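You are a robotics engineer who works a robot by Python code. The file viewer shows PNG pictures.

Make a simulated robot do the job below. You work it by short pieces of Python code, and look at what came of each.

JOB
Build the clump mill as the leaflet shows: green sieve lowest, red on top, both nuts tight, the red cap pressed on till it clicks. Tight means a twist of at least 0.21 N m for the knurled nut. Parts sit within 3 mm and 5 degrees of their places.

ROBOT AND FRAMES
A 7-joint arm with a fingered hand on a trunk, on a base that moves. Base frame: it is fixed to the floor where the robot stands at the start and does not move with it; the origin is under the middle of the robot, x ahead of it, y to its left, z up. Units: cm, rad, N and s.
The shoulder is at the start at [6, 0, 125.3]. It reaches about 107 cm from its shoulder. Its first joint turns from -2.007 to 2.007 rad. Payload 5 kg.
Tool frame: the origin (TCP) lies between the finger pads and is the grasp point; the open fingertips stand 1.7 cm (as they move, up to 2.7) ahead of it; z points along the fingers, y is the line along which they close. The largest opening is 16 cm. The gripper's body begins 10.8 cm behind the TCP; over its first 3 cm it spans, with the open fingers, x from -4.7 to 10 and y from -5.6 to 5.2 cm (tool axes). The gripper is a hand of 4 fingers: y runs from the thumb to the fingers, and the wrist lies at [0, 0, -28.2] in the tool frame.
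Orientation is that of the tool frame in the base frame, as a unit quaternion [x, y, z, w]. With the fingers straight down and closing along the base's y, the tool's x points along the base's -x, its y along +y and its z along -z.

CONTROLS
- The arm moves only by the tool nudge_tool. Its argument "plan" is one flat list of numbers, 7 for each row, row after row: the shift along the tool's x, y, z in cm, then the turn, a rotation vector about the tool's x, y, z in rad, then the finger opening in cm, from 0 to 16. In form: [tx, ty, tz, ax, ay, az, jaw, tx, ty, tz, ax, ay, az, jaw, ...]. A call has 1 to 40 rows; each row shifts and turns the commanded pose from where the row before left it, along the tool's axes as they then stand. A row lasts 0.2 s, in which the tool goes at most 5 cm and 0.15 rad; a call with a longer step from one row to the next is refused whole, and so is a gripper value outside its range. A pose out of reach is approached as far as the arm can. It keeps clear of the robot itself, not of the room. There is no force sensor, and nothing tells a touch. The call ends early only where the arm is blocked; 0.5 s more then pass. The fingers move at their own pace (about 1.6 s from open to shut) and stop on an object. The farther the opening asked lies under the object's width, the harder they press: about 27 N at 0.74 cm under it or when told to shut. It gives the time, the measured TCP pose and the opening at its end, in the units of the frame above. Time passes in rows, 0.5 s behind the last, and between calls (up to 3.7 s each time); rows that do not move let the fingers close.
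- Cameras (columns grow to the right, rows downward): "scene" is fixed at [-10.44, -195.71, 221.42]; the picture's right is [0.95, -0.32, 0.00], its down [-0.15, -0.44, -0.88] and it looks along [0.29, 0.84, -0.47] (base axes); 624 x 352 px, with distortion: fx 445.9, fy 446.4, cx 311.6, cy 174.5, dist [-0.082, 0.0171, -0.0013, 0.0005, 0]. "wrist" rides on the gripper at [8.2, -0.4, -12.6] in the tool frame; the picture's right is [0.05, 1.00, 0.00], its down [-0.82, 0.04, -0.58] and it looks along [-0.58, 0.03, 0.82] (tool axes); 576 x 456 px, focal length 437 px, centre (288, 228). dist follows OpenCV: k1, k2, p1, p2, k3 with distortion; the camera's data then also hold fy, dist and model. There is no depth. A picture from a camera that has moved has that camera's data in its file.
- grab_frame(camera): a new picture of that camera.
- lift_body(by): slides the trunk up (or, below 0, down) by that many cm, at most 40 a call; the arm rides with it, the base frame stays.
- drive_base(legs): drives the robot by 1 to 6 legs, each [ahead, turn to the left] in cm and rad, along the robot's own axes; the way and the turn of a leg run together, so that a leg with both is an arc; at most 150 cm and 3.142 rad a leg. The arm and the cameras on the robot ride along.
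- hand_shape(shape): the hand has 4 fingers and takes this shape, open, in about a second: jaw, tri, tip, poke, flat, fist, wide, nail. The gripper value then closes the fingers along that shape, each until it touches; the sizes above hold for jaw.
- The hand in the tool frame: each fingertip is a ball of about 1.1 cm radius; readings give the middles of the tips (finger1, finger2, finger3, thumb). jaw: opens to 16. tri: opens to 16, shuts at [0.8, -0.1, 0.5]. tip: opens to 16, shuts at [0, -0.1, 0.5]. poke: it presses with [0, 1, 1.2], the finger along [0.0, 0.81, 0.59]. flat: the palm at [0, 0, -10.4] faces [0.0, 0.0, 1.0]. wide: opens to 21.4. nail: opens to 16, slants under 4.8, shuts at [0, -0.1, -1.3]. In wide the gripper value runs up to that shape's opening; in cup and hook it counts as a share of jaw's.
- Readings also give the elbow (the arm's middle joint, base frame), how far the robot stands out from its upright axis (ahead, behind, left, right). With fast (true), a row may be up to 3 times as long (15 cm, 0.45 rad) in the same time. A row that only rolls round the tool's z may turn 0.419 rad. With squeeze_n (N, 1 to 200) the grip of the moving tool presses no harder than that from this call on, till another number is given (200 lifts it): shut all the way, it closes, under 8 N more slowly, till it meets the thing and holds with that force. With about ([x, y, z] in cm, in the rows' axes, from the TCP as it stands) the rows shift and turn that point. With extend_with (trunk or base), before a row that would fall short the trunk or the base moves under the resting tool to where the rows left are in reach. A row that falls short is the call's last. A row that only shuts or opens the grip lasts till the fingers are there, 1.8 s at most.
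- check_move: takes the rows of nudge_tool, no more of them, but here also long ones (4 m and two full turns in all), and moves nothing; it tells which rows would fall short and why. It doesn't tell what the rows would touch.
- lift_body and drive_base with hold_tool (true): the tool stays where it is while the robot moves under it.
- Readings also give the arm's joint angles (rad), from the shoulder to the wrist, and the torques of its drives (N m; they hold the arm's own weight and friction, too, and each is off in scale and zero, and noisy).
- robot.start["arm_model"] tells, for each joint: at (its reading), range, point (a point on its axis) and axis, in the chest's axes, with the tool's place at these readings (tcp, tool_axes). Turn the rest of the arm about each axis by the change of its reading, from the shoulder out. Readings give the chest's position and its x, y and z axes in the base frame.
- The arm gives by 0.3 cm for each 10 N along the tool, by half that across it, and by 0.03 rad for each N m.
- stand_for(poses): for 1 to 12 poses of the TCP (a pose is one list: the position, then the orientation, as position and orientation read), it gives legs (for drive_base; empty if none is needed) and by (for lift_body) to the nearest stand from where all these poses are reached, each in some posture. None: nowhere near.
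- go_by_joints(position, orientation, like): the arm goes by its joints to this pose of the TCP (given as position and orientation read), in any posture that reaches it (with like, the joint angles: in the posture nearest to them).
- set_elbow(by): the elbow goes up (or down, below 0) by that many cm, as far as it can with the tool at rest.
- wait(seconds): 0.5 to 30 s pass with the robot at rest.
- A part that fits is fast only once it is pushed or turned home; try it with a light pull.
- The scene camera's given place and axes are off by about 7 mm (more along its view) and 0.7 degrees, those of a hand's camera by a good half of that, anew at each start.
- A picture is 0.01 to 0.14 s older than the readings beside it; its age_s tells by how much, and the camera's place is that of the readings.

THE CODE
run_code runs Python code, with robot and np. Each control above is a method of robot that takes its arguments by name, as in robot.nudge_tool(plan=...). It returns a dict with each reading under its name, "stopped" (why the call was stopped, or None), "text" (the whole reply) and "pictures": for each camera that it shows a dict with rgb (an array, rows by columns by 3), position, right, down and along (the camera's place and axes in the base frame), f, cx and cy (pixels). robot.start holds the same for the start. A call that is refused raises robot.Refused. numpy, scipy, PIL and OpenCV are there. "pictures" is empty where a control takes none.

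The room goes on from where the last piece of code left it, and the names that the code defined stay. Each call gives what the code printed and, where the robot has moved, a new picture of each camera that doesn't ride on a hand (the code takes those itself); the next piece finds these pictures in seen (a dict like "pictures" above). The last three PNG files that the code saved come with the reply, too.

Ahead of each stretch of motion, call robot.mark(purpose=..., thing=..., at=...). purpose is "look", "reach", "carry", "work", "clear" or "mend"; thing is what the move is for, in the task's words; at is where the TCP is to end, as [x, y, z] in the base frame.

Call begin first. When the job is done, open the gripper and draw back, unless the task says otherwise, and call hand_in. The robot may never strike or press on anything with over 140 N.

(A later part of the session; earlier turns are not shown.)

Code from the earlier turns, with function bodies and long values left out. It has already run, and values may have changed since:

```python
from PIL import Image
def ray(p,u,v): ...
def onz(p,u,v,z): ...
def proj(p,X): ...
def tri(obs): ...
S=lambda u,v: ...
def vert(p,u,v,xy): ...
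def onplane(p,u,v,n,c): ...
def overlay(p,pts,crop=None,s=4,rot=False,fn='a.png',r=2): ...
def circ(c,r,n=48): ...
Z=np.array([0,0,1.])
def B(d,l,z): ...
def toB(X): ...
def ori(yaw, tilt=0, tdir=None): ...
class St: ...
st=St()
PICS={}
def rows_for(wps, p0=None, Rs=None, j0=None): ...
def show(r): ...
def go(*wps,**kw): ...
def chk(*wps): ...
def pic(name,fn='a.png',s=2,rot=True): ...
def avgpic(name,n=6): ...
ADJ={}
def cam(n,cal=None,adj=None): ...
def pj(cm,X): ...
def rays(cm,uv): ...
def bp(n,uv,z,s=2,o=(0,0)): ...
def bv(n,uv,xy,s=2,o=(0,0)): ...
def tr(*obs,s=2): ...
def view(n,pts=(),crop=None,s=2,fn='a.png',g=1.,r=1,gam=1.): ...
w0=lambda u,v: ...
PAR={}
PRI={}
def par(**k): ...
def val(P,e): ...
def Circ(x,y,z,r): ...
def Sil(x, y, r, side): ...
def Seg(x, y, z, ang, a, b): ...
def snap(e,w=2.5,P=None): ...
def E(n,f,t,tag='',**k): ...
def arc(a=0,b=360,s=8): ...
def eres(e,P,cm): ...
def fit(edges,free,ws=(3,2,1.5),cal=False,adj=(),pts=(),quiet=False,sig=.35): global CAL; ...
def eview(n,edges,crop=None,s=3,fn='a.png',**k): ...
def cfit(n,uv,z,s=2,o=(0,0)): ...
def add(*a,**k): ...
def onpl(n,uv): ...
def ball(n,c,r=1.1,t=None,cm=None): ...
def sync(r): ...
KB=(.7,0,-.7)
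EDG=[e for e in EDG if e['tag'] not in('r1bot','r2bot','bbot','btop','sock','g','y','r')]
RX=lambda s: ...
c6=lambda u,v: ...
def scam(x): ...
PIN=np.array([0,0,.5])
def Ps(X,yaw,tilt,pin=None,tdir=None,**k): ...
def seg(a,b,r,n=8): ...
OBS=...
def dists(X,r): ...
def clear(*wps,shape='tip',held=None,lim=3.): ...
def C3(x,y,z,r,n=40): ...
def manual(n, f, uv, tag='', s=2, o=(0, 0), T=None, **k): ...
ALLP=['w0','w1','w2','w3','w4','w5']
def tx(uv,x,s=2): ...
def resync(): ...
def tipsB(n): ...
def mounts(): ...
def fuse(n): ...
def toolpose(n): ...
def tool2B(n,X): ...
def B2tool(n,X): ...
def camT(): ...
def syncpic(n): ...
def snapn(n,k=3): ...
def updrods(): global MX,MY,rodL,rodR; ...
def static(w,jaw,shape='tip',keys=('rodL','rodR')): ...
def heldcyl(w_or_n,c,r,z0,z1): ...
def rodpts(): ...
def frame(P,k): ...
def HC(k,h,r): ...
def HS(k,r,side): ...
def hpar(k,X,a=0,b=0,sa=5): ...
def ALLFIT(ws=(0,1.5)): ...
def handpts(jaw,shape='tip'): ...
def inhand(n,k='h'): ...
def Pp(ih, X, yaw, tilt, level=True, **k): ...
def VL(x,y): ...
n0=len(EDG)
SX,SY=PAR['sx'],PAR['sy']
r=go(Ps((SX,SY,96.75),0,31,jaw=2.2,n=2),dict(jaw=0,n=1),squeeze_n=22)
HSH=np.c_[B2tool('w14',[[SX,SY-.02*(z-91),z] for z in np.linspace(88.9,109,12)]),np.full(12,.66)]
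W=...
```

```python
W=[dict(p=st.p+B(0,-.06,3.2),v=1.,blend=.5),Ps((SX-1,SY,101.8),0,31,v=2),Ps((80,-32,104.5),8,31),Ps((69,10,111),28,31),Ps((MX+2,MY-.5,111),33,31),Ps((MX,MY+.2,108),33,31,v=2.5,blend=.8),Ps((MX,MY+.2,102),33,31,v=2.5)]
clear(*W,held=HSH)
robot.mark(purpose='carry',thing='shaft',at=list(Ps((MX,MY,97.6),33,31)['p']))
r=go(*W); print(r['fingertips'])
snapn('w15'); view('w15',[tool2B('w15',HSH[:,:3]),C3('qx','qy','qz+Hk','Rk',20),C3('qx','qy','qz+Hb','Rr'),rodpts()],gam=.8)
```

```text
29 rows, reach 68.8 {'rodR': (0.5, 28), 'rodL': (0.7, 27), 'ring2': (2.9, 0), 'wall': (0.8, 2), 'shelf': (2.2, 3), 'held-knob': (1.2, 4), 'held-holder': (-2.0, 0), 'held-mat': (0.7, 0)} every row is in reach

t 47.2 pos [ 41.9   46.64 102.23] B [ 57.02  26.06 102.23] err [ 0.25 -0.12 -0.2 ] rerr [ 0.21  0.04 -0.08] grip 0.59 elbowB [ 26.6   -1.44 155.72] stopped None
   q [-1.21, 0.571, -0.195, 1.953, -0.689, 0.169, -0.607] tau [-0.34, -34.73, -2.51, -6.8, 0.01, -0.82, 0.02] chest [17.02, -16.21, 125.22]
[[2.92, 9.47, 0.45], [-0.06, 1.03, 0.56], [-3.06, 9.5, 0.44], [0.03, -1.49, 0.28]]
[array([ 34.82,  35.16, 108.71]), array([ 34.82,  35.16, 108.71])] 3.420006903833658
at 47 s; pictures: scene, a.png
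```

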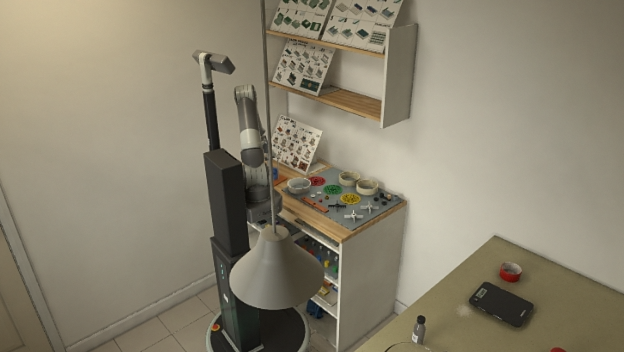

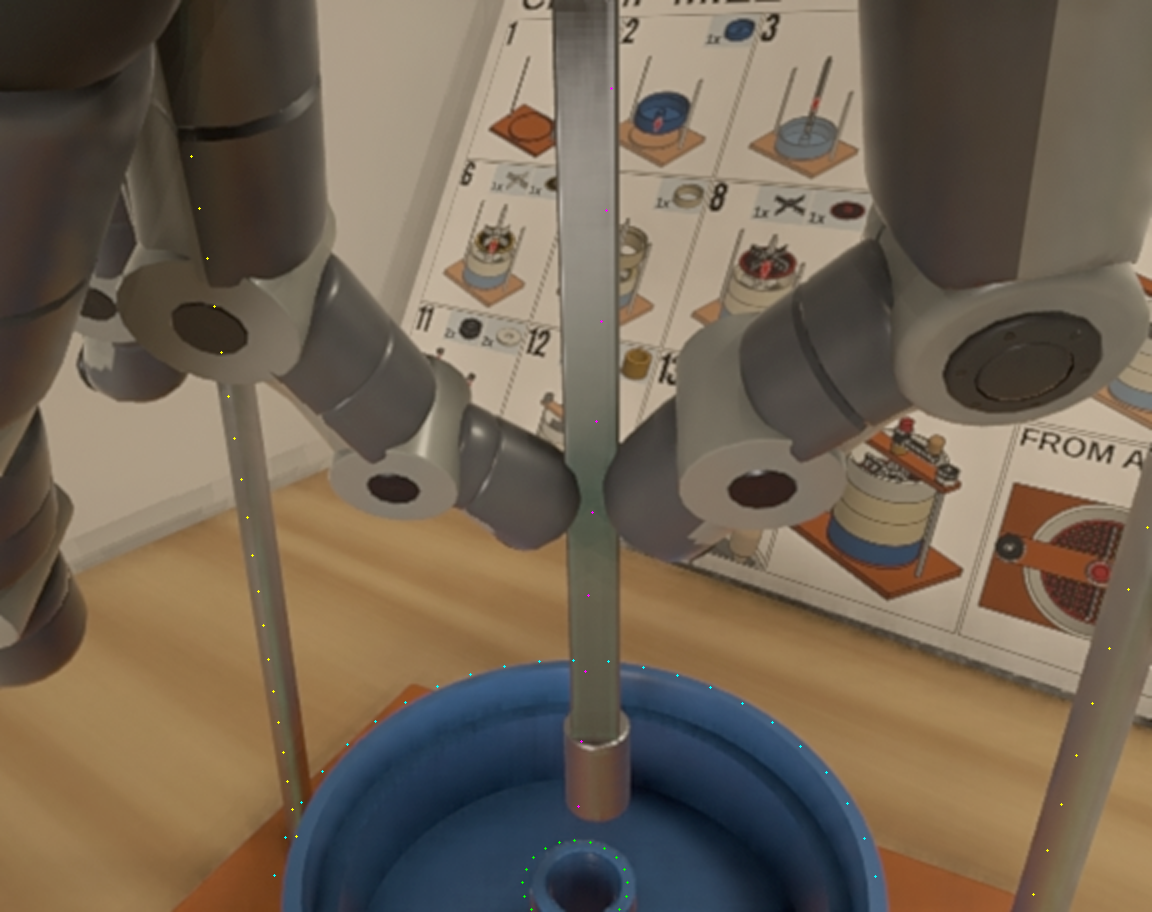

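```python
def addmill(n,zr=(96,101),zl=(91,96.5),pan=None,sock=None):
    n0=len(EDG)
    for sd in(1,-1):
        if zr: add(n,Sil(*RX(1),'rrod',sd),np.arange(*zr,.4),'rod')
        if zl: add(n,Sil(*RX(-1),'rrod',sd),np.arange(*zl,.4),'rod')
    if pan is not None: add(n,Circ('qx','qy','qz+Hb','Rr'),pan,'ptop',key=KB)
    if sock is not None: add(n,Circ('qx','qy','qz+Hk','Rk'),sock,'sock',key=(-.5,-.5,-.6))
    return EDG[n0:]
es=addmill('w15',(96,101),(92,100),np.r_[arc(-45,20,5),arc(45,115,5)],arc(-40,110,15)); ALLP.append('w15')
fit(es,'',ws=(6,3),adj=['w15']); ALLFIT((2,1.5)); print(ADJ['w15'][:3],np.degrees(ADJ['w15'][3:]))
def HL(k,ang,a,b):
    def f(P,t,C):
        c,R=frame(P,k); h=np.radians(val(P,ang)); x,y=val(P,a),val(P,b)
        return c+np.stack([x*np.cos(h)-y*np.sin(h)+0*t,x*np.sin(h)+y*np.cos(h)+0*t,t],1)@R.T
    return f
X=tool2B('w15',HSH[0,:3])+[.15,-.35,0]; fr=hpar('h',X,-1.2,-.8); par(rj=(.65,.02),hj=(2.3,.3),hyaw=(33,2))
HE=[E('w15',HL('h','hyaw','-ws',f'{s}*ws'),np.r_[np.arange(3,6.8,.4),np.arange(9,15,.4)],'e') for s in(1,-1)]+[E('w15',HS('h','rj',s),np.arange(.4,2.1,.2),'j') for s in(1,-1)]+[E('w15',HC('h',0,'rj'),arc(150,270,10),'jb'),E('w15',HC('h','hj','rj'),arc(170,250,10),'jt')]
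fit(HE[:4],fr,ws=(8,4,2)); fit(HE,fr+' rj hj',ws=(6,3,1.5))
c,R=frame(PAR,'h'); print('pinch in shaft frame',(tool2B('w15',[0,-.25,.45])-c)@R,'socket',PAR['qx'],PAR['qy'],PAR['qz']+PAR['Hk'])
eview('w15',EDG+HE,(230,260,370,456),5,'a.png',gam=.7);eview('w15',EDG+HE,(230,0,370,260),4,'b.png',gam=.7)
```

```text
w15/rod:13/13,0.10 w15/rod:20/20,0.05 w15/rod:11/13,0.11 w15/rod:20/20,0.10 w15/ptop:29/29,0.12 w15/sock:11/11,0.30
CAL [-0.17  0.3  -0.69] [ 0.09 -0.21  0.54] {'zm': 88.99, 'zp': 89.12, 'zr': 89.81, 'zrod': 107.17, 'mx': 57.08, 'my': 26.21, 'ma': -80.63, 'hs': 8.61}
[-0.13  0.01 -0.01] [ 0.06 -0.12 -0.08]
hx=56.657(0.14) hy=25.523(0.20) hz=93.771(2.99) ha=-1.519(0.45) hb=-1.197(0.66)
w15/e:23/25,0.18 w15/e:23/25,0.06 w15/j:4/9,0.59 w15/j:3/9,0.46
hx=56.497(0.13) hy=25.414(0.08) hz=94.048(0.16) ha=-2.160(0.49) hb=-0.333(0.70) rj=0.651(0.01) hj=2.300(0.30)
w15/e:24/25,0.17 w15/e:24/25,0.09 w15/j:5/9,0.08 w15/j:6/9,0.22 w15/jb:8/13,0.37 w15/jt:0/9,0.00
pinch in shaft frame [0.79 0.45 7.79] socket 57.09244510659158 26.17771427058385 91.8905812997801
at 47 s; pictures: a.png, b.png
```

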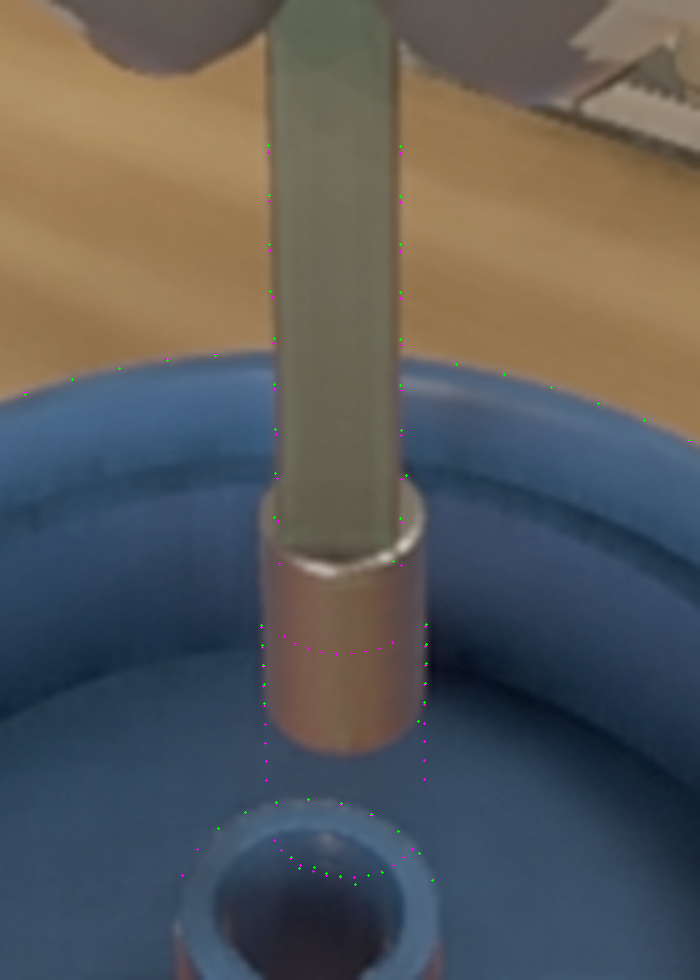

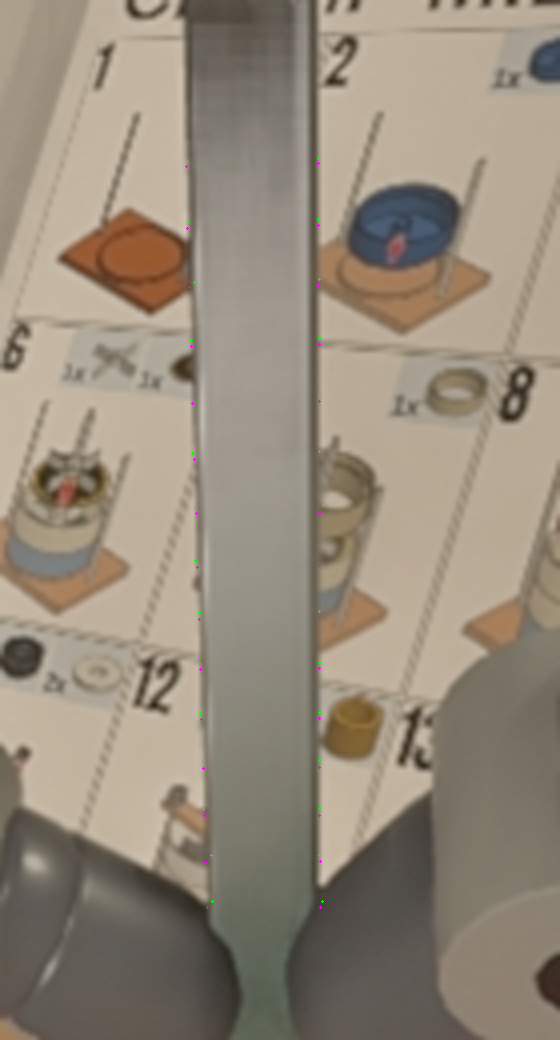

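```python
ims=[]
for n in('w13','w14','w15'):
    view(n,[],(255,320,330,430),6,'t.png',gam=.7); ims.append(np.array(Image.open('t.png')))
Image.fromarray(np.hstack(ims)).save('a.png')
for n in('w13','w14','w15'):
    I=PICS[n]['img'].astype(float); out=[]
    for v in(20,60,100,140,180,290,310,325):
        row=I[v-4:v+5,265:335].mean(0); gr=np.linalg.norm(np.gradient(row,axis=0),axis=1); lum=row.sum(1)
        out.append(np.round(lum[5:65]/3).astype(int))
    print(n); print(np.array(out)[[1,4,6],5:50])
```

```text
w13
[[115 115 115 118 115  85  63  97 142 148 146 146 146 149 150 152 151 150 149 148 148 149 149 151 154 155 155 155 155 156 157 155 154 154 158 137  81  83 121
  125 122 121 121 120 119]
 [124 124 124 122  98  82 107 127 131 131 132 132 133 134 134 134 135 135 135 136 136 136 136 137 137 137 137 137 137 140 141 123  95 127 152 153 151 151 150
  150 150 149 148 147 146]
 [ 61  59  59  64  73  86  87  87  87  87  87  87  87  88  88  88  88  89  89  89  89  89  89  90  89  90  88  78  92 132 137 135 135 135 136 137 139 140 142
  144 145 147 150 151 153]]
w14
[[106 105 104 103 102 102 102 103 103 103 104 105 108 103  68  73 122 140 140 138 138 140 140 139 140 140 140 139 138 139 140 140 140 140 142 142 142 142 143
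  144 144 144 146 149 122]
 [110 109 109 110 110 111 111 113 114 102  77  93 121 125 124 125 125 125 125 125 126 127 127 127 127 128 128 128 128 130 131 131 132 132 132 134 131  96  75
   88  92  92  91  90  89]
 [ 62  62  62  62  63  66  73  82  84  84  84  84  84  84  84  84  84  84  85  85  85  84  84  84  85  85  85  86  83  78 102 131 134 133 134 136 137 139 141
  143 145 147 149 151 153]]
w15
[[ 88  93  65  83 132 118 108 112 116 116 116 117 119 118 117 117 116 114 114 115 115 113 112 112 112 112 112 112 114 120 128 124  75  50  86 128 129 122 118
  108  95  82  58  44  41]
 [152 152 152 154 147 109  88 120 107  99  99 100  99  99  98  98  98  98  97  97  97  97  96  96  96  96  96  96  94  93  95  93  78  60  82 120 106  73  63
   64  62  63  64  64  62]
 [ 86  86  86  86  85  85  85  87  85  66  64  71  72  70  68  68  68  67  67  67  67  68  68  68  69  68  67  67  67  68  69  69  67  60  64  85  91  91  90
   91  91  91  91  92  92]]
at 47 s; pictures: t.png, a.png
```

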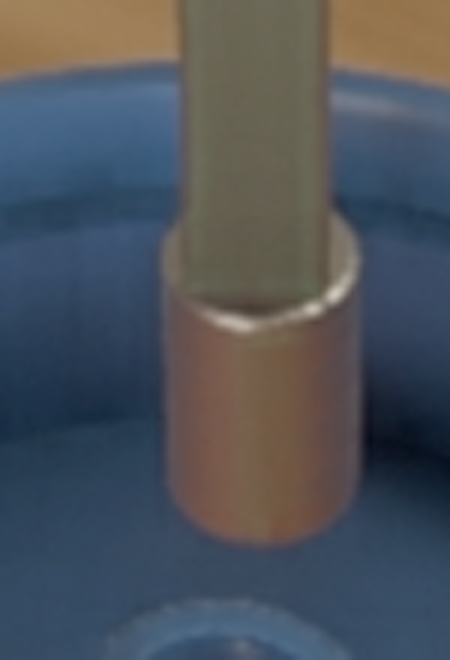

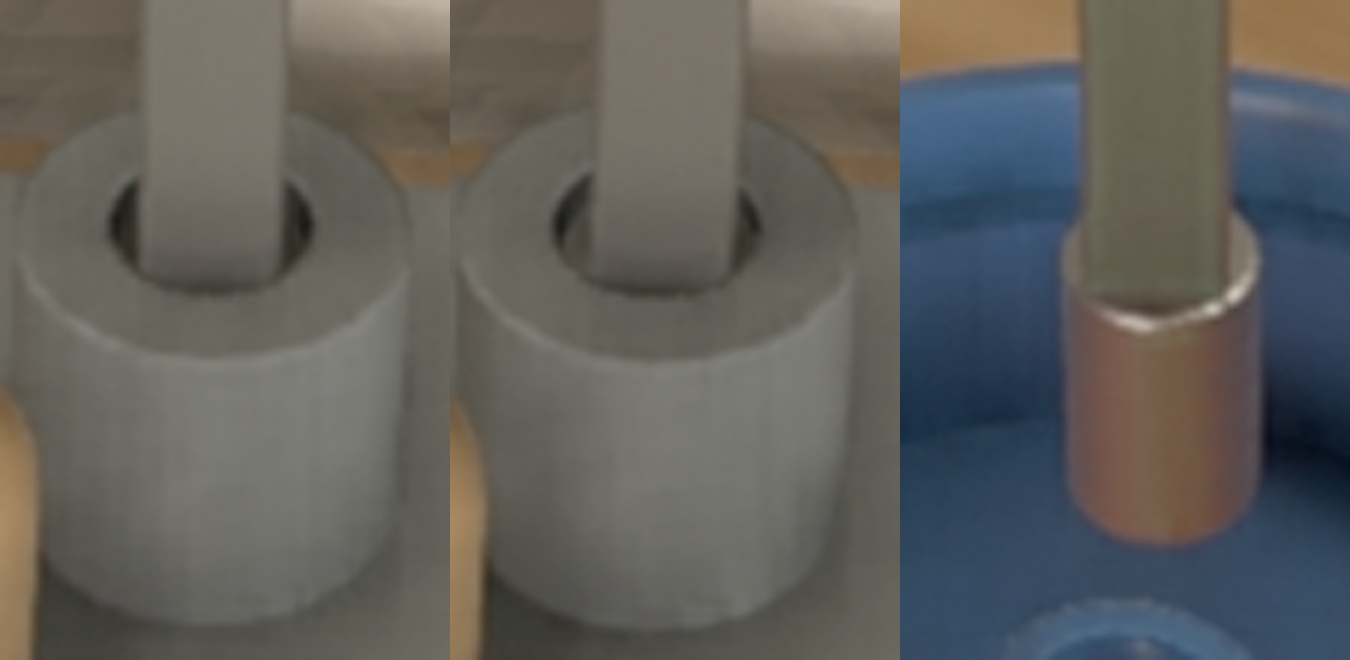

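```python
def shaftfit(n,a0,b0,yaw,first=False):
    X=tool2B(n,[0.02,-.27,.45]); fr=hpar('h',X,a0,b0,1.5)
    for c,i in zip('xyz',range(3)): PRI['h'+c]=(X[i],.07 if i<2 else .01)
    par(hyaw=(yaw,2))
    if first: par(wv=(.49,.03),rj=(.68,.04),Lb=(7.55,.3),Lj=(5.55,.2))
    HE=[E(n,HL('h','hyaw','-wv',f'{s}*wv'),np.r_[np.arange(-4.6,-1.2,.4),np.arange(1.4,7,.4)],'e',key=(.6,.6,.6)) for s in(1,-1)]
    HE[0]['key']=None;HE[1]['key']=None
    HE+=[E(n,HS('h','rj',s),np.arange(-7.1,-5.7,.2),'j') for s in(1,-1)]+[E(n,HC('h','-Lb','rj'),arc(yaw+115,yaw+245,10),'jb',key=(-.7,0,.7)),E(n,HC('h','-Lj','rj'),arc(yaw+140,yaw+220,10),'jt',key=(-.6,-.6,-.6))]
    fit(HE[:4],fr,ws=(6,3,2),quiet=True); fit(HE,fr+(' rj Lb Lj wv' if first else ''),ws=(6,3,1.5))
    c,R=frame(PAR,'h'); print('foot',c-R[:,2]*PAR['Lb'],'socket',np.round([PAR['qx'],PAR['qy'],PAR['qz']+PAR['Hk']],2)); return HE
HE=shaftfit('w15',-1.9,-1.2,33,True)
eview('w15',EDG+HE,(230,260,370,456),5,'a.png',gam=.7)
t,Rt=toolpose('w14'); print('upright in tool at pick',Rt.T@Z,'now',inhand('w15')[1])
```

```text
hx=57.186(0.05) hy=26.221(0.04) hz=101.811(0.01) ha=-1.803(0.41) hb=-0.845(0.58) rj=0.698(0.01) Lb=7.408(0.10) Lj=5.511(0.07) wv=0.493(0.00)
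w15/e:23/23,0.19 w15/e:23/23,0.08 w15/j:7/7,0.07 w15/j:7/7,0.13 w15/jb:14/14,0.16 w15/jt:9/9,0.35
foot [57.29 25.99 94.41] socket [57.09 26.18 91.89]
upright in tool at pick [-0.51  0.   -0.86] now [-0.52  0.04 -0.85]
at 47 s; pictures: a.png
```

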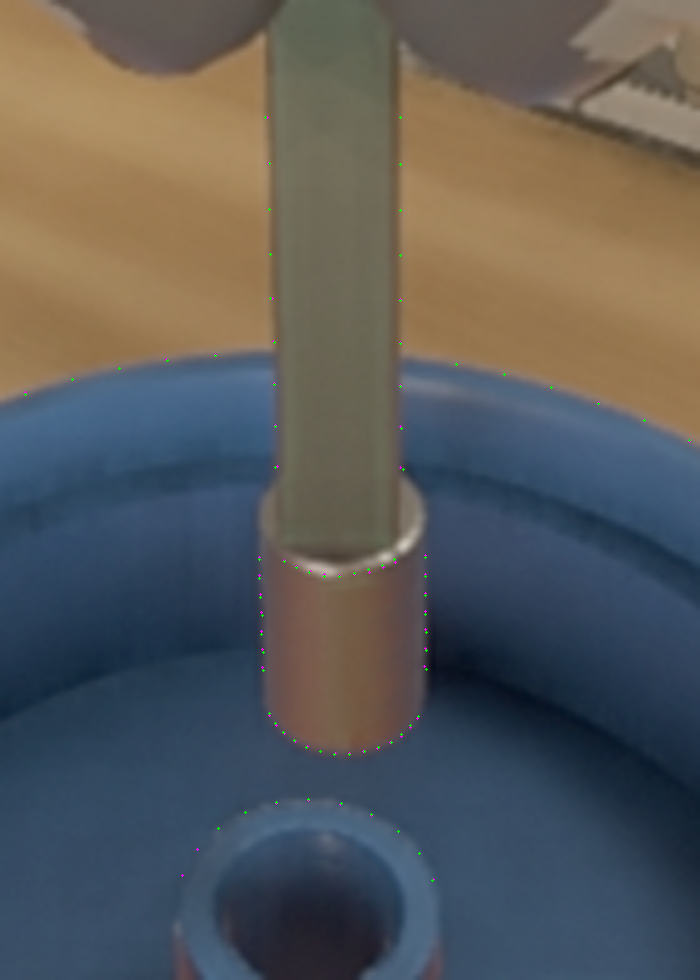

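```python
def inshaft(n):
    a=inhand(n); return a[0]-a[1]*PAR['Lb'],a[1]
IH=inshaft('w15'); QX,QY=PAR['qx'],PAR['qy']; ZS=PAR['qz']+PAR['Hk']
for yw in(29,31,33,35): print(yw,static(Pp(IH,(QX,QY,89.8),yw,31),.6),static(Pp(IH,(QX,QY,89.8),yw,31),2))
syncpic('w15')
r=go(Pp(IH,(QX,QY,ZS+.4),32,31,v=.8))
snapn('w16')
es=addmill('w16',(94,99.5),(92.5,98),np.r_[arc(-45,20,5),arc(45,115,5)],arc(140,290,15)); ALLP.append('w16')
fit(es,'',ws=(6,3),adj=['w16']); ALLFIT((2,1.5)); print(ADJ['w16'][:3],np.degrees(ADJ['w16'][3:]))
HE=shaftfit('w16',0,0,32)
eview('w16',EDG+HE,(230,260,370,456),5,'a.png',gam=.7)
```

```text
29 {'rodL': 0.23, 'rodR': 0.44} {'rodL': 0.23, 'rodR': 0.41}
31 {'rodL': 0.46, 'rodR': 0.36} {'rodL': 0.46, 'rodR': 0.33}
33 {'rodL': 0.7, 'rodR': 0.31} {'rodL': 0.7, 'rodR': 0.28}
35 {'rodL': 0.94, 'rodR': 0.29} {'rodL': 0.94, 'rodR': 0.26}
t 48.2 pos [ 41.79  46.66 100.17] B [ 56.93  26.13 100.17] err [ 0.13 -0.02  0.07] rerr [-0.11 -0.15 -0.29] grip 0.59 elbowB [ 26.66   0.29 154.47] stopped None
   q [-1.243, 0.613, -0.243, 1.963, -0.665, 0.087, -0.539] tau [-0.14, -35.37, -2.24, -6.89, 0.06, -0.65, -0.05] chest [17.01, -16.19, 125.22]
[array([ 34.68,  35.13, 106.64]), array([ 34.68,  35.13, 106.64])] 1.6017059068388564

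w16/rod:14/14,0.08 w16/rod:14/14,0.08 w16/rod:12/14,0.07 w16/rod:14/14,0.14 w16/ptop:29/29,0.07 w16/sock:10/11,0.06
CAL [-0.17  0.29 -0.7 ] [ 0.09 -0.22  0.55] {'zm': 89.01, 'zp': 89.13, 'zr': 89.83, 'zrod': 107.18, 'mx': 57.09, 'my': 26.21, 'ma': -80.64, 'hs': 8.61}
[-0.05 -0.01 -0.04] [-0.02 -0.04 -0.  ]
hx=57.176(0.02) hy=26.175(0.01) hz=99.799(0.01) ha=-0.416(0.13) hb=0.387(0.20)
w16/e:23/23,0.18 w16/e:22/23,0.13 w16/j:7/7,0.24 w16/j:7/7,0.11 w16/jb:13/14,0.51 w16/jt:9/9,0.19
foot [57.13 26.12 92.39] socket [57.1  26.18 91.9 ]
at 48 s; pictures: scene, a.png
```

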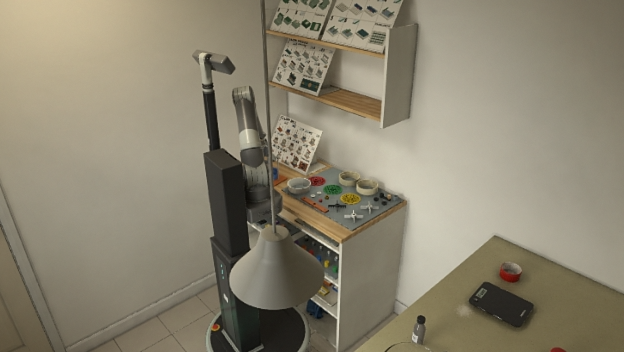

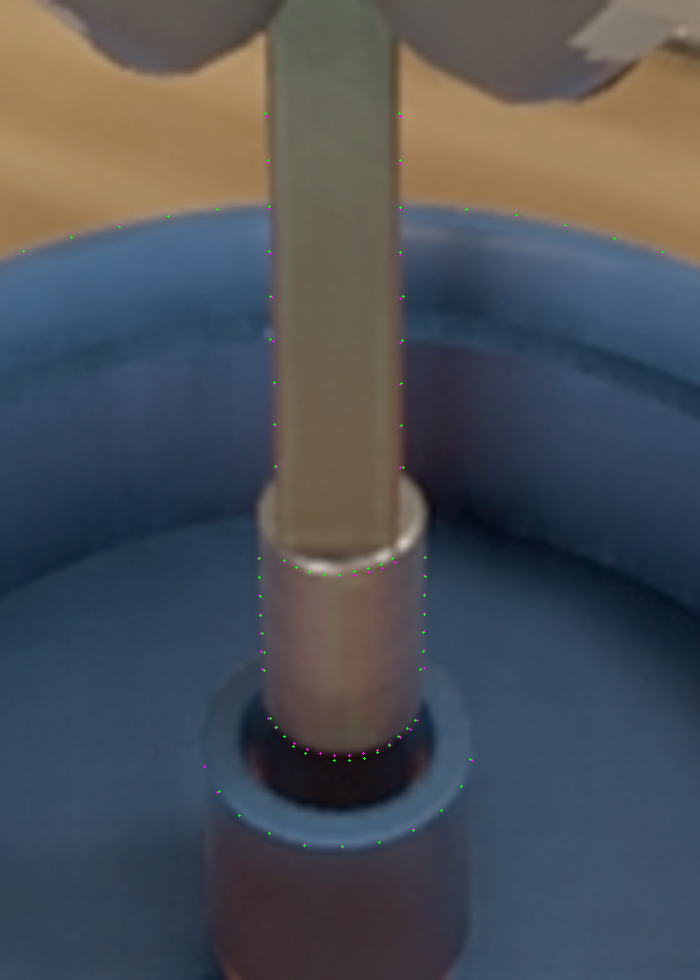

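```python
IH=inshaft('w16'); QX,QY=PAR['qx'],PAR['qy']; ZS=PAR['qz']+PAR['Hk']
syncpic('w16')
r=go(Pp(IH,(QX,QY,ZS+.1),32,31,v=.3,blend=0),Pp(IH,(QX,QY,ZS-.55),32,31,v=.3))
snapn('w17'); view('w17',[],(230,260,370,456),5,'a.png',gam=.7); print(tool2B('w17',IH[0]))
```

```text
t 49.4 pos [41.59 46.53 99.6 ] B [56.69 26.09 99.6 ] err [-0.06 -0.11  0.44] rerr [0.25 0.04 0.17] grip 0.68 elbowB [ 26.24   1.01 154.33] stopped None
   q [-1.281, 0.63, -0.288, 1.976, -0.653, 0.035, -0.511] tau [0.02, -27.62, -2.61, -5.25, 0.21, -0.3, 0.01] chest [17.0, -16.27, 125.21]
[array([ 34.5 ,  34.97, 105.81]), array([ 34.5 ,  34.97, 105.81])] 0.9028285412605588
[57.02 26.2  91.76]
at 49 s; pictures: scene, a.png
```

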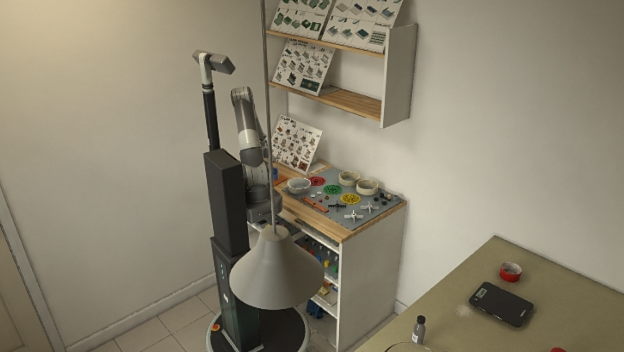

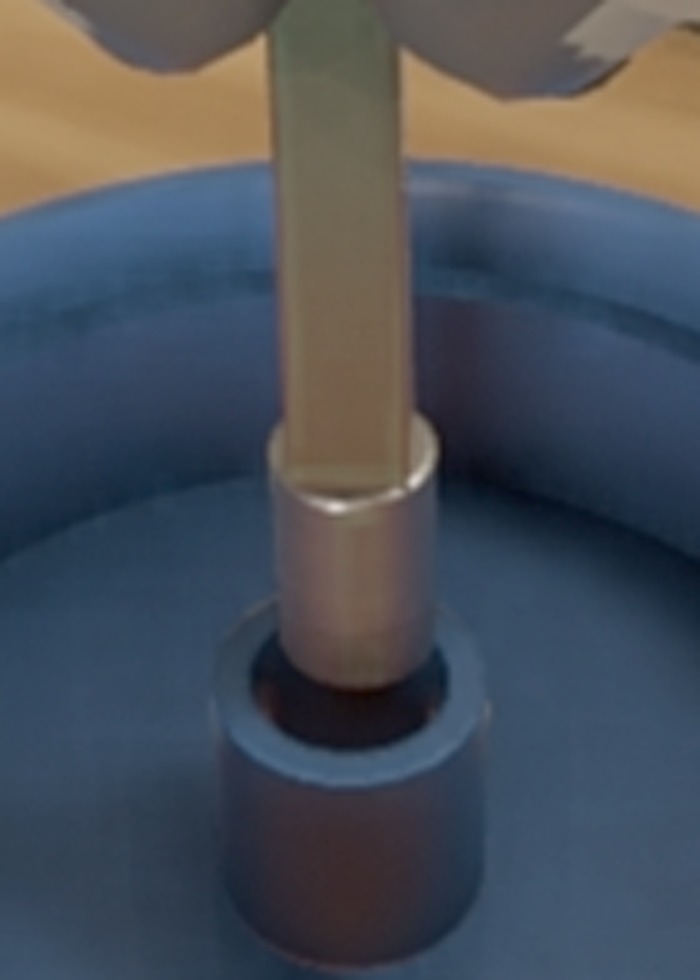

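```python
es=addmill('w17',(94,99),(92.5,97),np.r_[arc(-45,20,5),arc(45,115,5)],arc(140,290,15))
fit(es,'',ws=(6,3,1.5),adj=['w17']); ALLP.append('w17'); print(ADJ['w17'][:3])
o=(230,260)
print('foot',cfit('w17',[(281,640),(300,670),(330,685),(358,689),(390,683),(420,665),(436,635)],ZS,5,o))
print('bore',cfit('w17',[(251,690),(275,730),(348,749),(420,730),(447,685)],ZS,5,o),'outer',cfit('w17',[(213,690),(250,757),(348,786),(450,755),(485,690)],ZS,5,o))
print('pinch',tool2B('w17',[0,-.27,.45]),tool2B('w16',[0,-.27,.45]),st.r['fingertips'])
def widths(n,vs=(20,60,100,140,180,290,305,320)):
    I=PICS[n]['img'].astype(float).mean(2); out=[]
    for v in vs:
        row=I[v-3:v+4,262:335].mean(0); c=2*row[1:-1]-row[:-2]-row[2:]; c=-c; best=None
        ex=31.8-v*.0255
        for i in range(1,40):
            for j in range(int(i+ex-2),min(int(i+ex+3),len(c)-1)):
                if best is None or c[i]+c[j]>best[0]: best=(c[i]+c[j],i,j)
        f=lambda i:i+.5*(c[i-1]-c[i+1])/(c[i-1]-2*c[i]+c[i+1]); a,b=f(best[1]),f(best[2]); out.append((round(263+(a+b)/2,1),round(b-a,2)))
    print(n,out)
for n in('w13','w14','w15','w16','w17'): widths(n)
view('w17',[],None,2,'a.png',gam=.8)
```

```text
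w17/rod:13/13,0.06 w17/rod:12/12,0.06 w17/rod:10/13,0.07 w17/rod:12/12,0.08 w17/ptop:29/29,0.07 w17/sock:10/11,0.16
[-0.    0.    0.03]
foot [57.61 26.43  0.69]
bore [57.12 26.21  0.86] outer [57.06 26.16  1.18]
pinch [57.06 26.08 99.17] [57.2  26.07 99.8 ] [[2.92, 9.47, 0.45], [-0.06, 1.03, 0.56], [-3.06, 9.5, 0.44], [0.03, -1.49, 0.28]]
w13 [(np.float64(297.0), np.float64(31.22)), (np.float64(296.2), np.float64(30.32)), (np.float64(295.1), np.float64(29.43)), (np.float64(294.4), np.float64(28.19)), (np.float64(293.5), np.float64(27.08)), (np.float64(291.0), np.float64(24.09)), (np.float64(290.6), np.float64(24.15)), (np.float64(289.6), np.float64(24.92))]
w14 [(np.float64(307.0), np.float64(31.57)), (np.float64(304.9), np.float64(30.72)), (np.float64(303.0), np.float64(29.56)), (np.float64(300.8), np.float64(28.57)), (np.float64(299.0), np.float64(27.64)), (np.float64(293.3), np.float64(24.39)), (np.float64(292.4), np.float64(24.4)), (np.float64(291.5), np.float64(24.5))]
w15 [(np.float64(292.3), np.float64(31.1)), (np.float64(292.6), np.float64(30.58)), (np.float64(293.2), np.float64(29.57)), (np.float64(293.7), np.float64(28.32)), (np.float64(294.4), np.float64(27.39)), (np.float64(296.3), np.float64(24.61)), (np.float64(296.4), np.float64(24.4)), (np.float64(296.8), np.float64(23.85))]
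w16 [(np.float64(292.5), np.float64(31.11)), (np.float64(292.9), np.float64(30.38)), (np.float64(293.4), np.float64(29.38)), (np.float64(294.0), np.float64(28.56)), (np.float64(294.5), np.float64(27.65)), (np.float64(296.3), np.float64(24.68)), (np.float64(296.3), np.float64(24.29)), (np.float64(299.9), np.float64(22.1))]
w17 [(np.float64(286.7), np.float64(31.71)), (np.float64(288.2), np.float64(30.98)), (np.float64(289.5), np.float64(30.01)), (np.float64(291.2), np.float64(28.89)), (np.float64(292.8), np.float64(27.88)), (np.float64(296.7), np.float64(24.34)), (np.float64(299.0), np.float64(27.04)), (np.float64(301.5), np.float64(22.59))]
at 49 s; pictures: a.png
```

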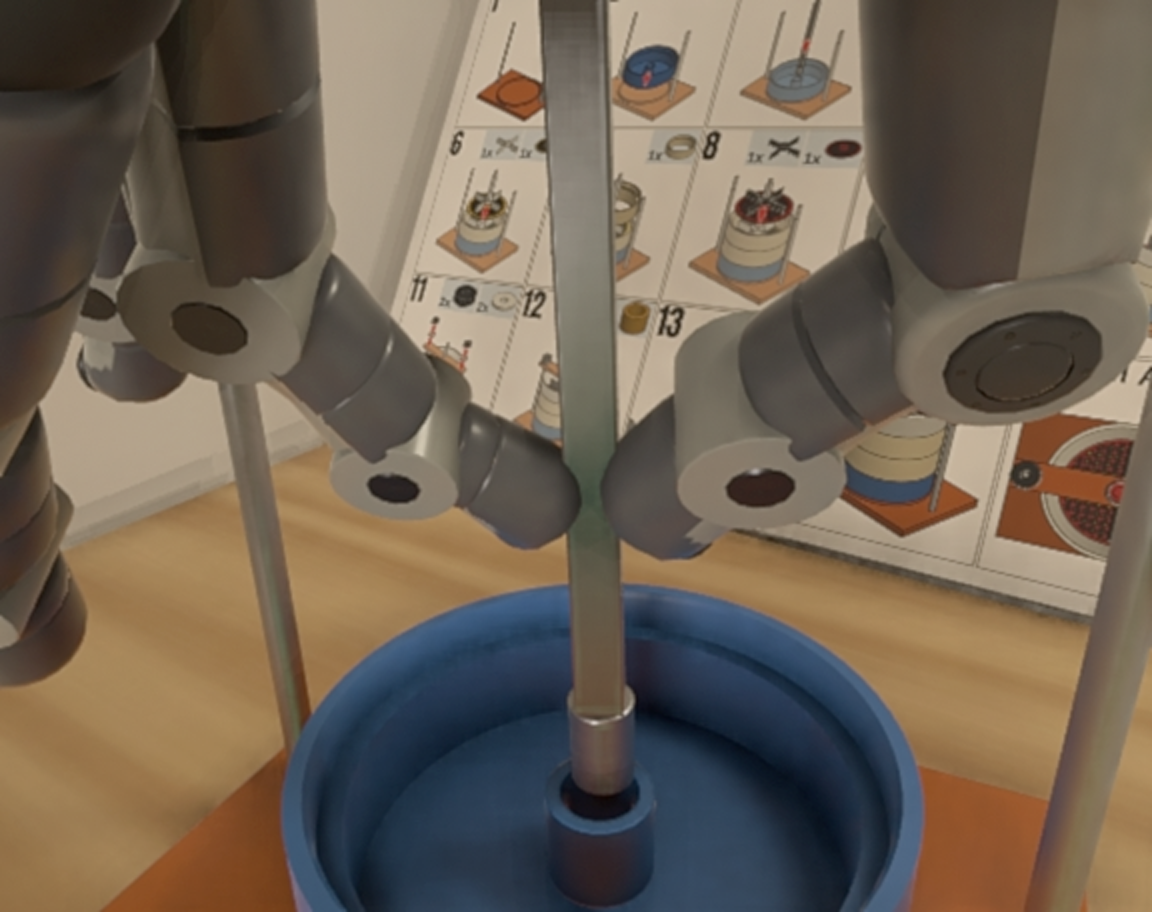

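```python
def footfit(n,X,yaw,zs=.02):
    fr=hpar('h',X,0,0,4); PRI['hz']=(X[2],zs); par(hyaw=(yaw,2))
    HE=[E(n,HL('h','hyaw','-wv',f'{s}*wv'),np.r_[np.arange(2.6,5.8,.4),np.arange(8.6,14,.4)],'e') for s in(1,-1)]
    HE+=[E(n,HS('h','rj',s),np.arange(.5,1.7,.2),'j') for s in(1,-1)]+[E(n,HC('h',0,'rj'),arc(yaw+125,yaw+235,10),'jb',key=(-.6,-.6,-.5))]
    return HE,fr
HE,fr=footfit('w17',[57.61,26.43,ZS],32); PAR['ha']=-.5; PAR['hb']=-4.3; par(wv=(.49,.015),rj=(.7,.02))
fit(HE,fr+' wv rj',ws=(6,3,1.5)); c,R=frame(PAR,'h'); print('pinch in shaft',(tool2B('w17',[0,-.27,.45])-c)@R)
eview('w17',HE,(230,0,370,456),2,'b.png',gam=.7)
IH=inhand('w17'); print(IH); QX,QY=PAR['qx'],PAR['qy']
```

```text
hx=57.730(0.02) hy=26.491(0.01) hz=91.909(0.02) ha=5.571(0.51) hb=-11.552(0.71) wv=0.572(0.01) rj=0.699(0.01)
w17/e:8/22,0.72 w17/e:21/22,0.69 w17/j:6/6,0.21 w17/j:6/6,0.39 w17/jb:12/12,0.22
pinch in shaft [0.8  0.3  7.25]
(array([ 3.19, -0.56,  7.01]), array([-0.33,  0.06, -0.94]))
at 49 s; pictures: b.png
```

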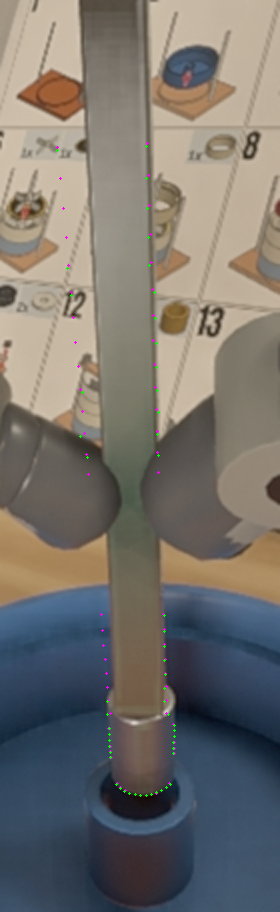

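```python
par(wv=(.49,.01),rj=(.7,.02))
HE,fr=footfit('w17',[57.61,26.43,ZS],32); PAR['ha']=2.4; PAR['hb']=-4.5
fit(HE,fr+' wv rj',ws=(3,2,1.5)); c,R=frame(PAR,'h'); print('pinch in shaft',(tool2B('w17',[0,-.27,.45])-c)@R)
eview('w17',HE,(230,0,370,456),2,'b.png',gam=.7)
IH=inhand('w17'); print(IH)
```

```text
hx=57.636(0.02) hy=26.438(0.01) hz=91.907(0.02) ha=-0.320(0.48) hb=-1.512(0.69) wv=0.516(0.00) rj=0.704(0.01)
w17/e:22/22,0.12 w17/e:22/22,0.15 w17/j:6/6,0.17 w17/j:6/6,0.31 w17/jb:12/12,0.03
pinch in shaft [-0.39 -0.4   7.27]
(array([ 3.28, -0.55,  6.95]), array([-0.51,  0.06, -0.86]))
at 49 s; pictures: b.png
```

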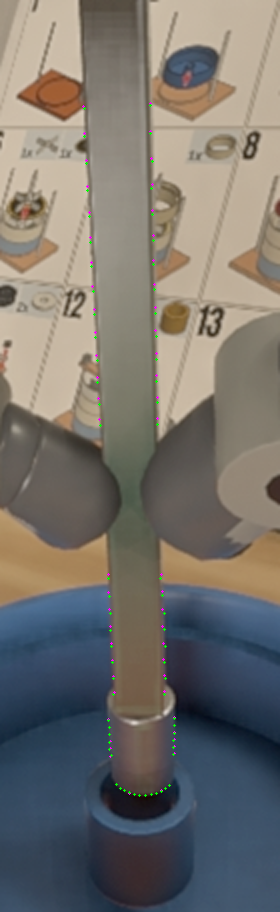

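```python
syncpic('w17')
robot.mark(purpose='mend',thing='shaft',at=list(Pp(IH,(QX,QY,ZS-.4),32,31)['p']))
# the arm is sprung by about 0.4 cm: keep that in the commanded pose
st.p=st.p-np.array([0,0,.4])
r=go(dict(p=st.p+[0,0,.75],v=.4,blend=0),Pp(IH,(QX,QY,ZS+.3),32,31,v=.35,blend=0),Pp(IH,(QX,QY,ZS-.3),32,31,v=.25))
snapn('w18'); view('w18',[],(230,260,370,456),5,'a.png',gam=.7); print(tool2B('w18',IH[0]))
```

```text
t 50.9 pos [41.45 46.18 99.11] B [56.43 25.82 99.11] err [ 0.06 -0.02 -0.16] rerr [-0.15 -0.04 -0.27] grip 0.67 elbowB [ 26.92   0.39 154.58] stopped None
   q [-1.225, 0.621, -0.229, 1.979, -0.656, 0.052, -0.527] tau [-0.26, -35.89, -2.69, -6.66, 0.12, -0.66, -0.03] chest [17.03, -16.17, 125.21]
[array([ 34.5 ,  34.68, 105.87]), array([ 34.5 ,  34.68, 105.87])] 2.1020346003898633
[57.16 26.15 91.54]
at 51 s; pictures: scene, a.png
```

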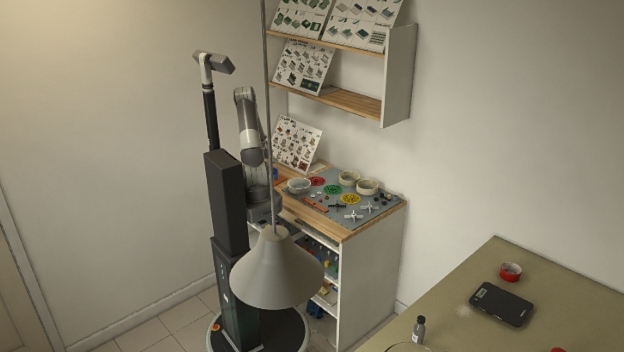

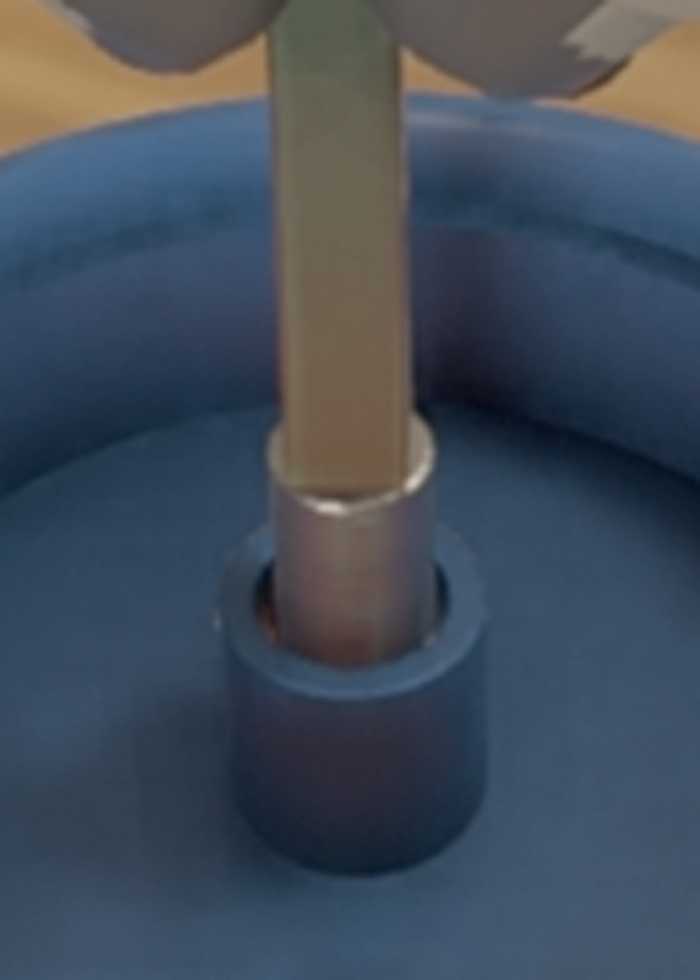

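```python
robot.mark(purpose='carry',thing='shaft',at=list(Pp(IH,(QX,QY,89.85),32,31)['p']))
r=go(Pp(IH,(QX-.03,QY,89.9),32,31,v=.45))
snapn('w19'); view('w19',[],(230,260,370,456),5,'a.png',gam=.7); print(tool2B('w19',IH[0]),r['fingertips']); widths('w19',(20,60,100,140,180,290,305))
```

```text
t 51.9 pos [41.51 46.13 97.51] B [56.46 25.75 97.51] err [ 0.14 -0.06 -0.06] rerr [-0.15 -0.04 -0.27] grip 0.67 elbowB [ 27.24   1.53 153.46] stopped None
   q [-1.258, 0.661, -0.267, 1.976, -0.637, 0.007, -0.501] tau [-0.07, -35.93, -3.38, -6.14, 0.21, -0.66, 0.05] chest [17.03, -16.18, 125.22]
[array([ 34.57,  34.58, 104.2 ]), array([ 34.57,  34.58, 104.2 ])] 6.0195718607862245
[57.17 26.04 89.89] [[2.92, 9.47, 0.45], [-0.06, 1.03, 0.56], [-3.06, 9.5, 0.44], [0.03, -1.49, 0.28]]
w19 [(np.float64(287.6), np.float64(32.07)), (np.float64(289.0), np.float64(31.3)), (np.float64(290.2), np.float64(30.02)), (np.float64(291.7), np.float64(28.84)), (np.float64(293.1), np.float64(27.92)), (np.float64(300.4), np.float64(22.97)), (np.float64(301.4), np.float64(22.08))]
at 52 s; pictures: scene, a.png
```

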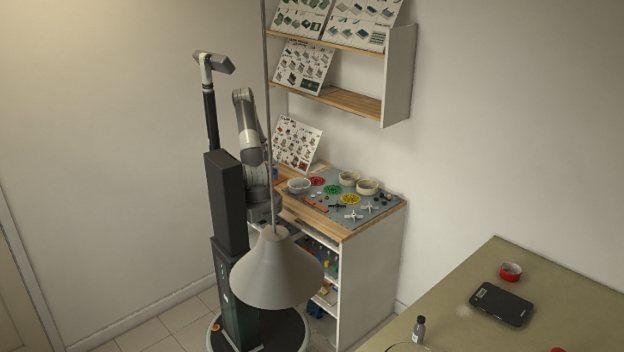

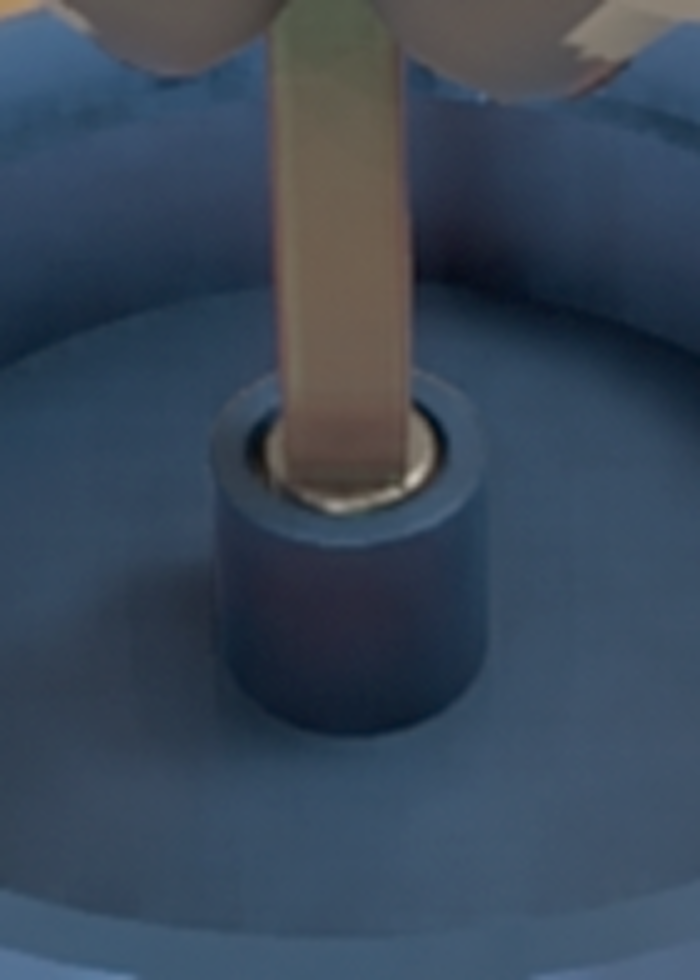

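```python
r=go(dict(p=st.p+[0,0,-.22],n=2),dict(n=1))
snapn('w20',2); view('w20',[],(230,260,370,456),5,'b.png',gam=.7)
robot.mark(purpose='clear',thing='shaft',at=list(Ps((MX-6.5,MY-4,111),32,31)['p']))
r=go(dict(jaw=2.8)); print(r['fingertips'])
OBS['shaft']=('v',QX,QY,110,.7); OBS['pan']=('v',QX,QY,93.3,6.4)
W=[Ps((MX-7,MY-4.4,111),32,31,v=3)]
clear(*W); r=go(*W)
snapn('w21'); view('w21',[[[QX,QY,z] for z in np.arange(92,111,1)],rodpts()],gam=.8)
```

```text
t 52.6 pos [41.49 46.2  97.6 ] B [56.47 25.82 97.6 ] err [0.12 0.01 0.25] rerr [-0.15 -0.04 -0.27] grip 0.67 elbowB [ 26.88   1.88 153.46] stopped None
   q [-1.26, 0.665, -0.271, 1.974, -0.635, 0.002, -0.501] tau [0.62, -32.38, -2.39, -5.19, 0.08, -0.38, 0.01] chest [17.02, -16.23, 125.22]
[array([ 34.54,  34.62, 104.16]), array([ 34.54,  34.62, 104.16])] 6.522720465805718
t 54.1 pos [41.25 46.18 97.33] B [56.24 25.9  97.33] err [-0.12 -0.01 -0.02] rerr [-0.23 -0.   -0.01] grip 2.74 elbowB [ 26.78   1.71 153.43] stopped None
   q [-1.269, 0.67, -0.276, 1.974, -0.634, 0.002, -0.497] tau [1.27, -34.68, -5.54, -5.99, 0.2, 0.05, 0.04] chest [16.91, -16.17, 125.16]
[[2.97, 12.4, -1.41], [0.01, 2.46, 0.56], [-3.01, 11.66, -0.82], [-0.02, -2.67, 0.41]]
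6 rows, reach 48.3 {'rodR': (0.4, 0), 'rodL': (1.8, 0), 'shaft': (1.2, 0)} every row is in reach

t 55.8 pos [ 37.26  39.82 111.32] B [ 50.05  21.66 111.32] err [ 0.17  0.06 -0.11] rerr [-0.4   0.05 -0.35] grip 2.78 elbowB [ 20.33  -9.92 161.93] stopped None
   q [-1.349, 0.257, -0.246, 2.143, -0.672, 0.36, -0.686] tau [1.96, -26.05, -0.48, -7.86, 0.51, -0.76, -0.26] chest [16.95, -16.18, 125.21]
[array([ 29.87,  28.69, 117.98]), array([ 29.87,  28.69, 117.98])] 5.868446434372969
at 56 s; pictures: scene, b.png, a.png
```

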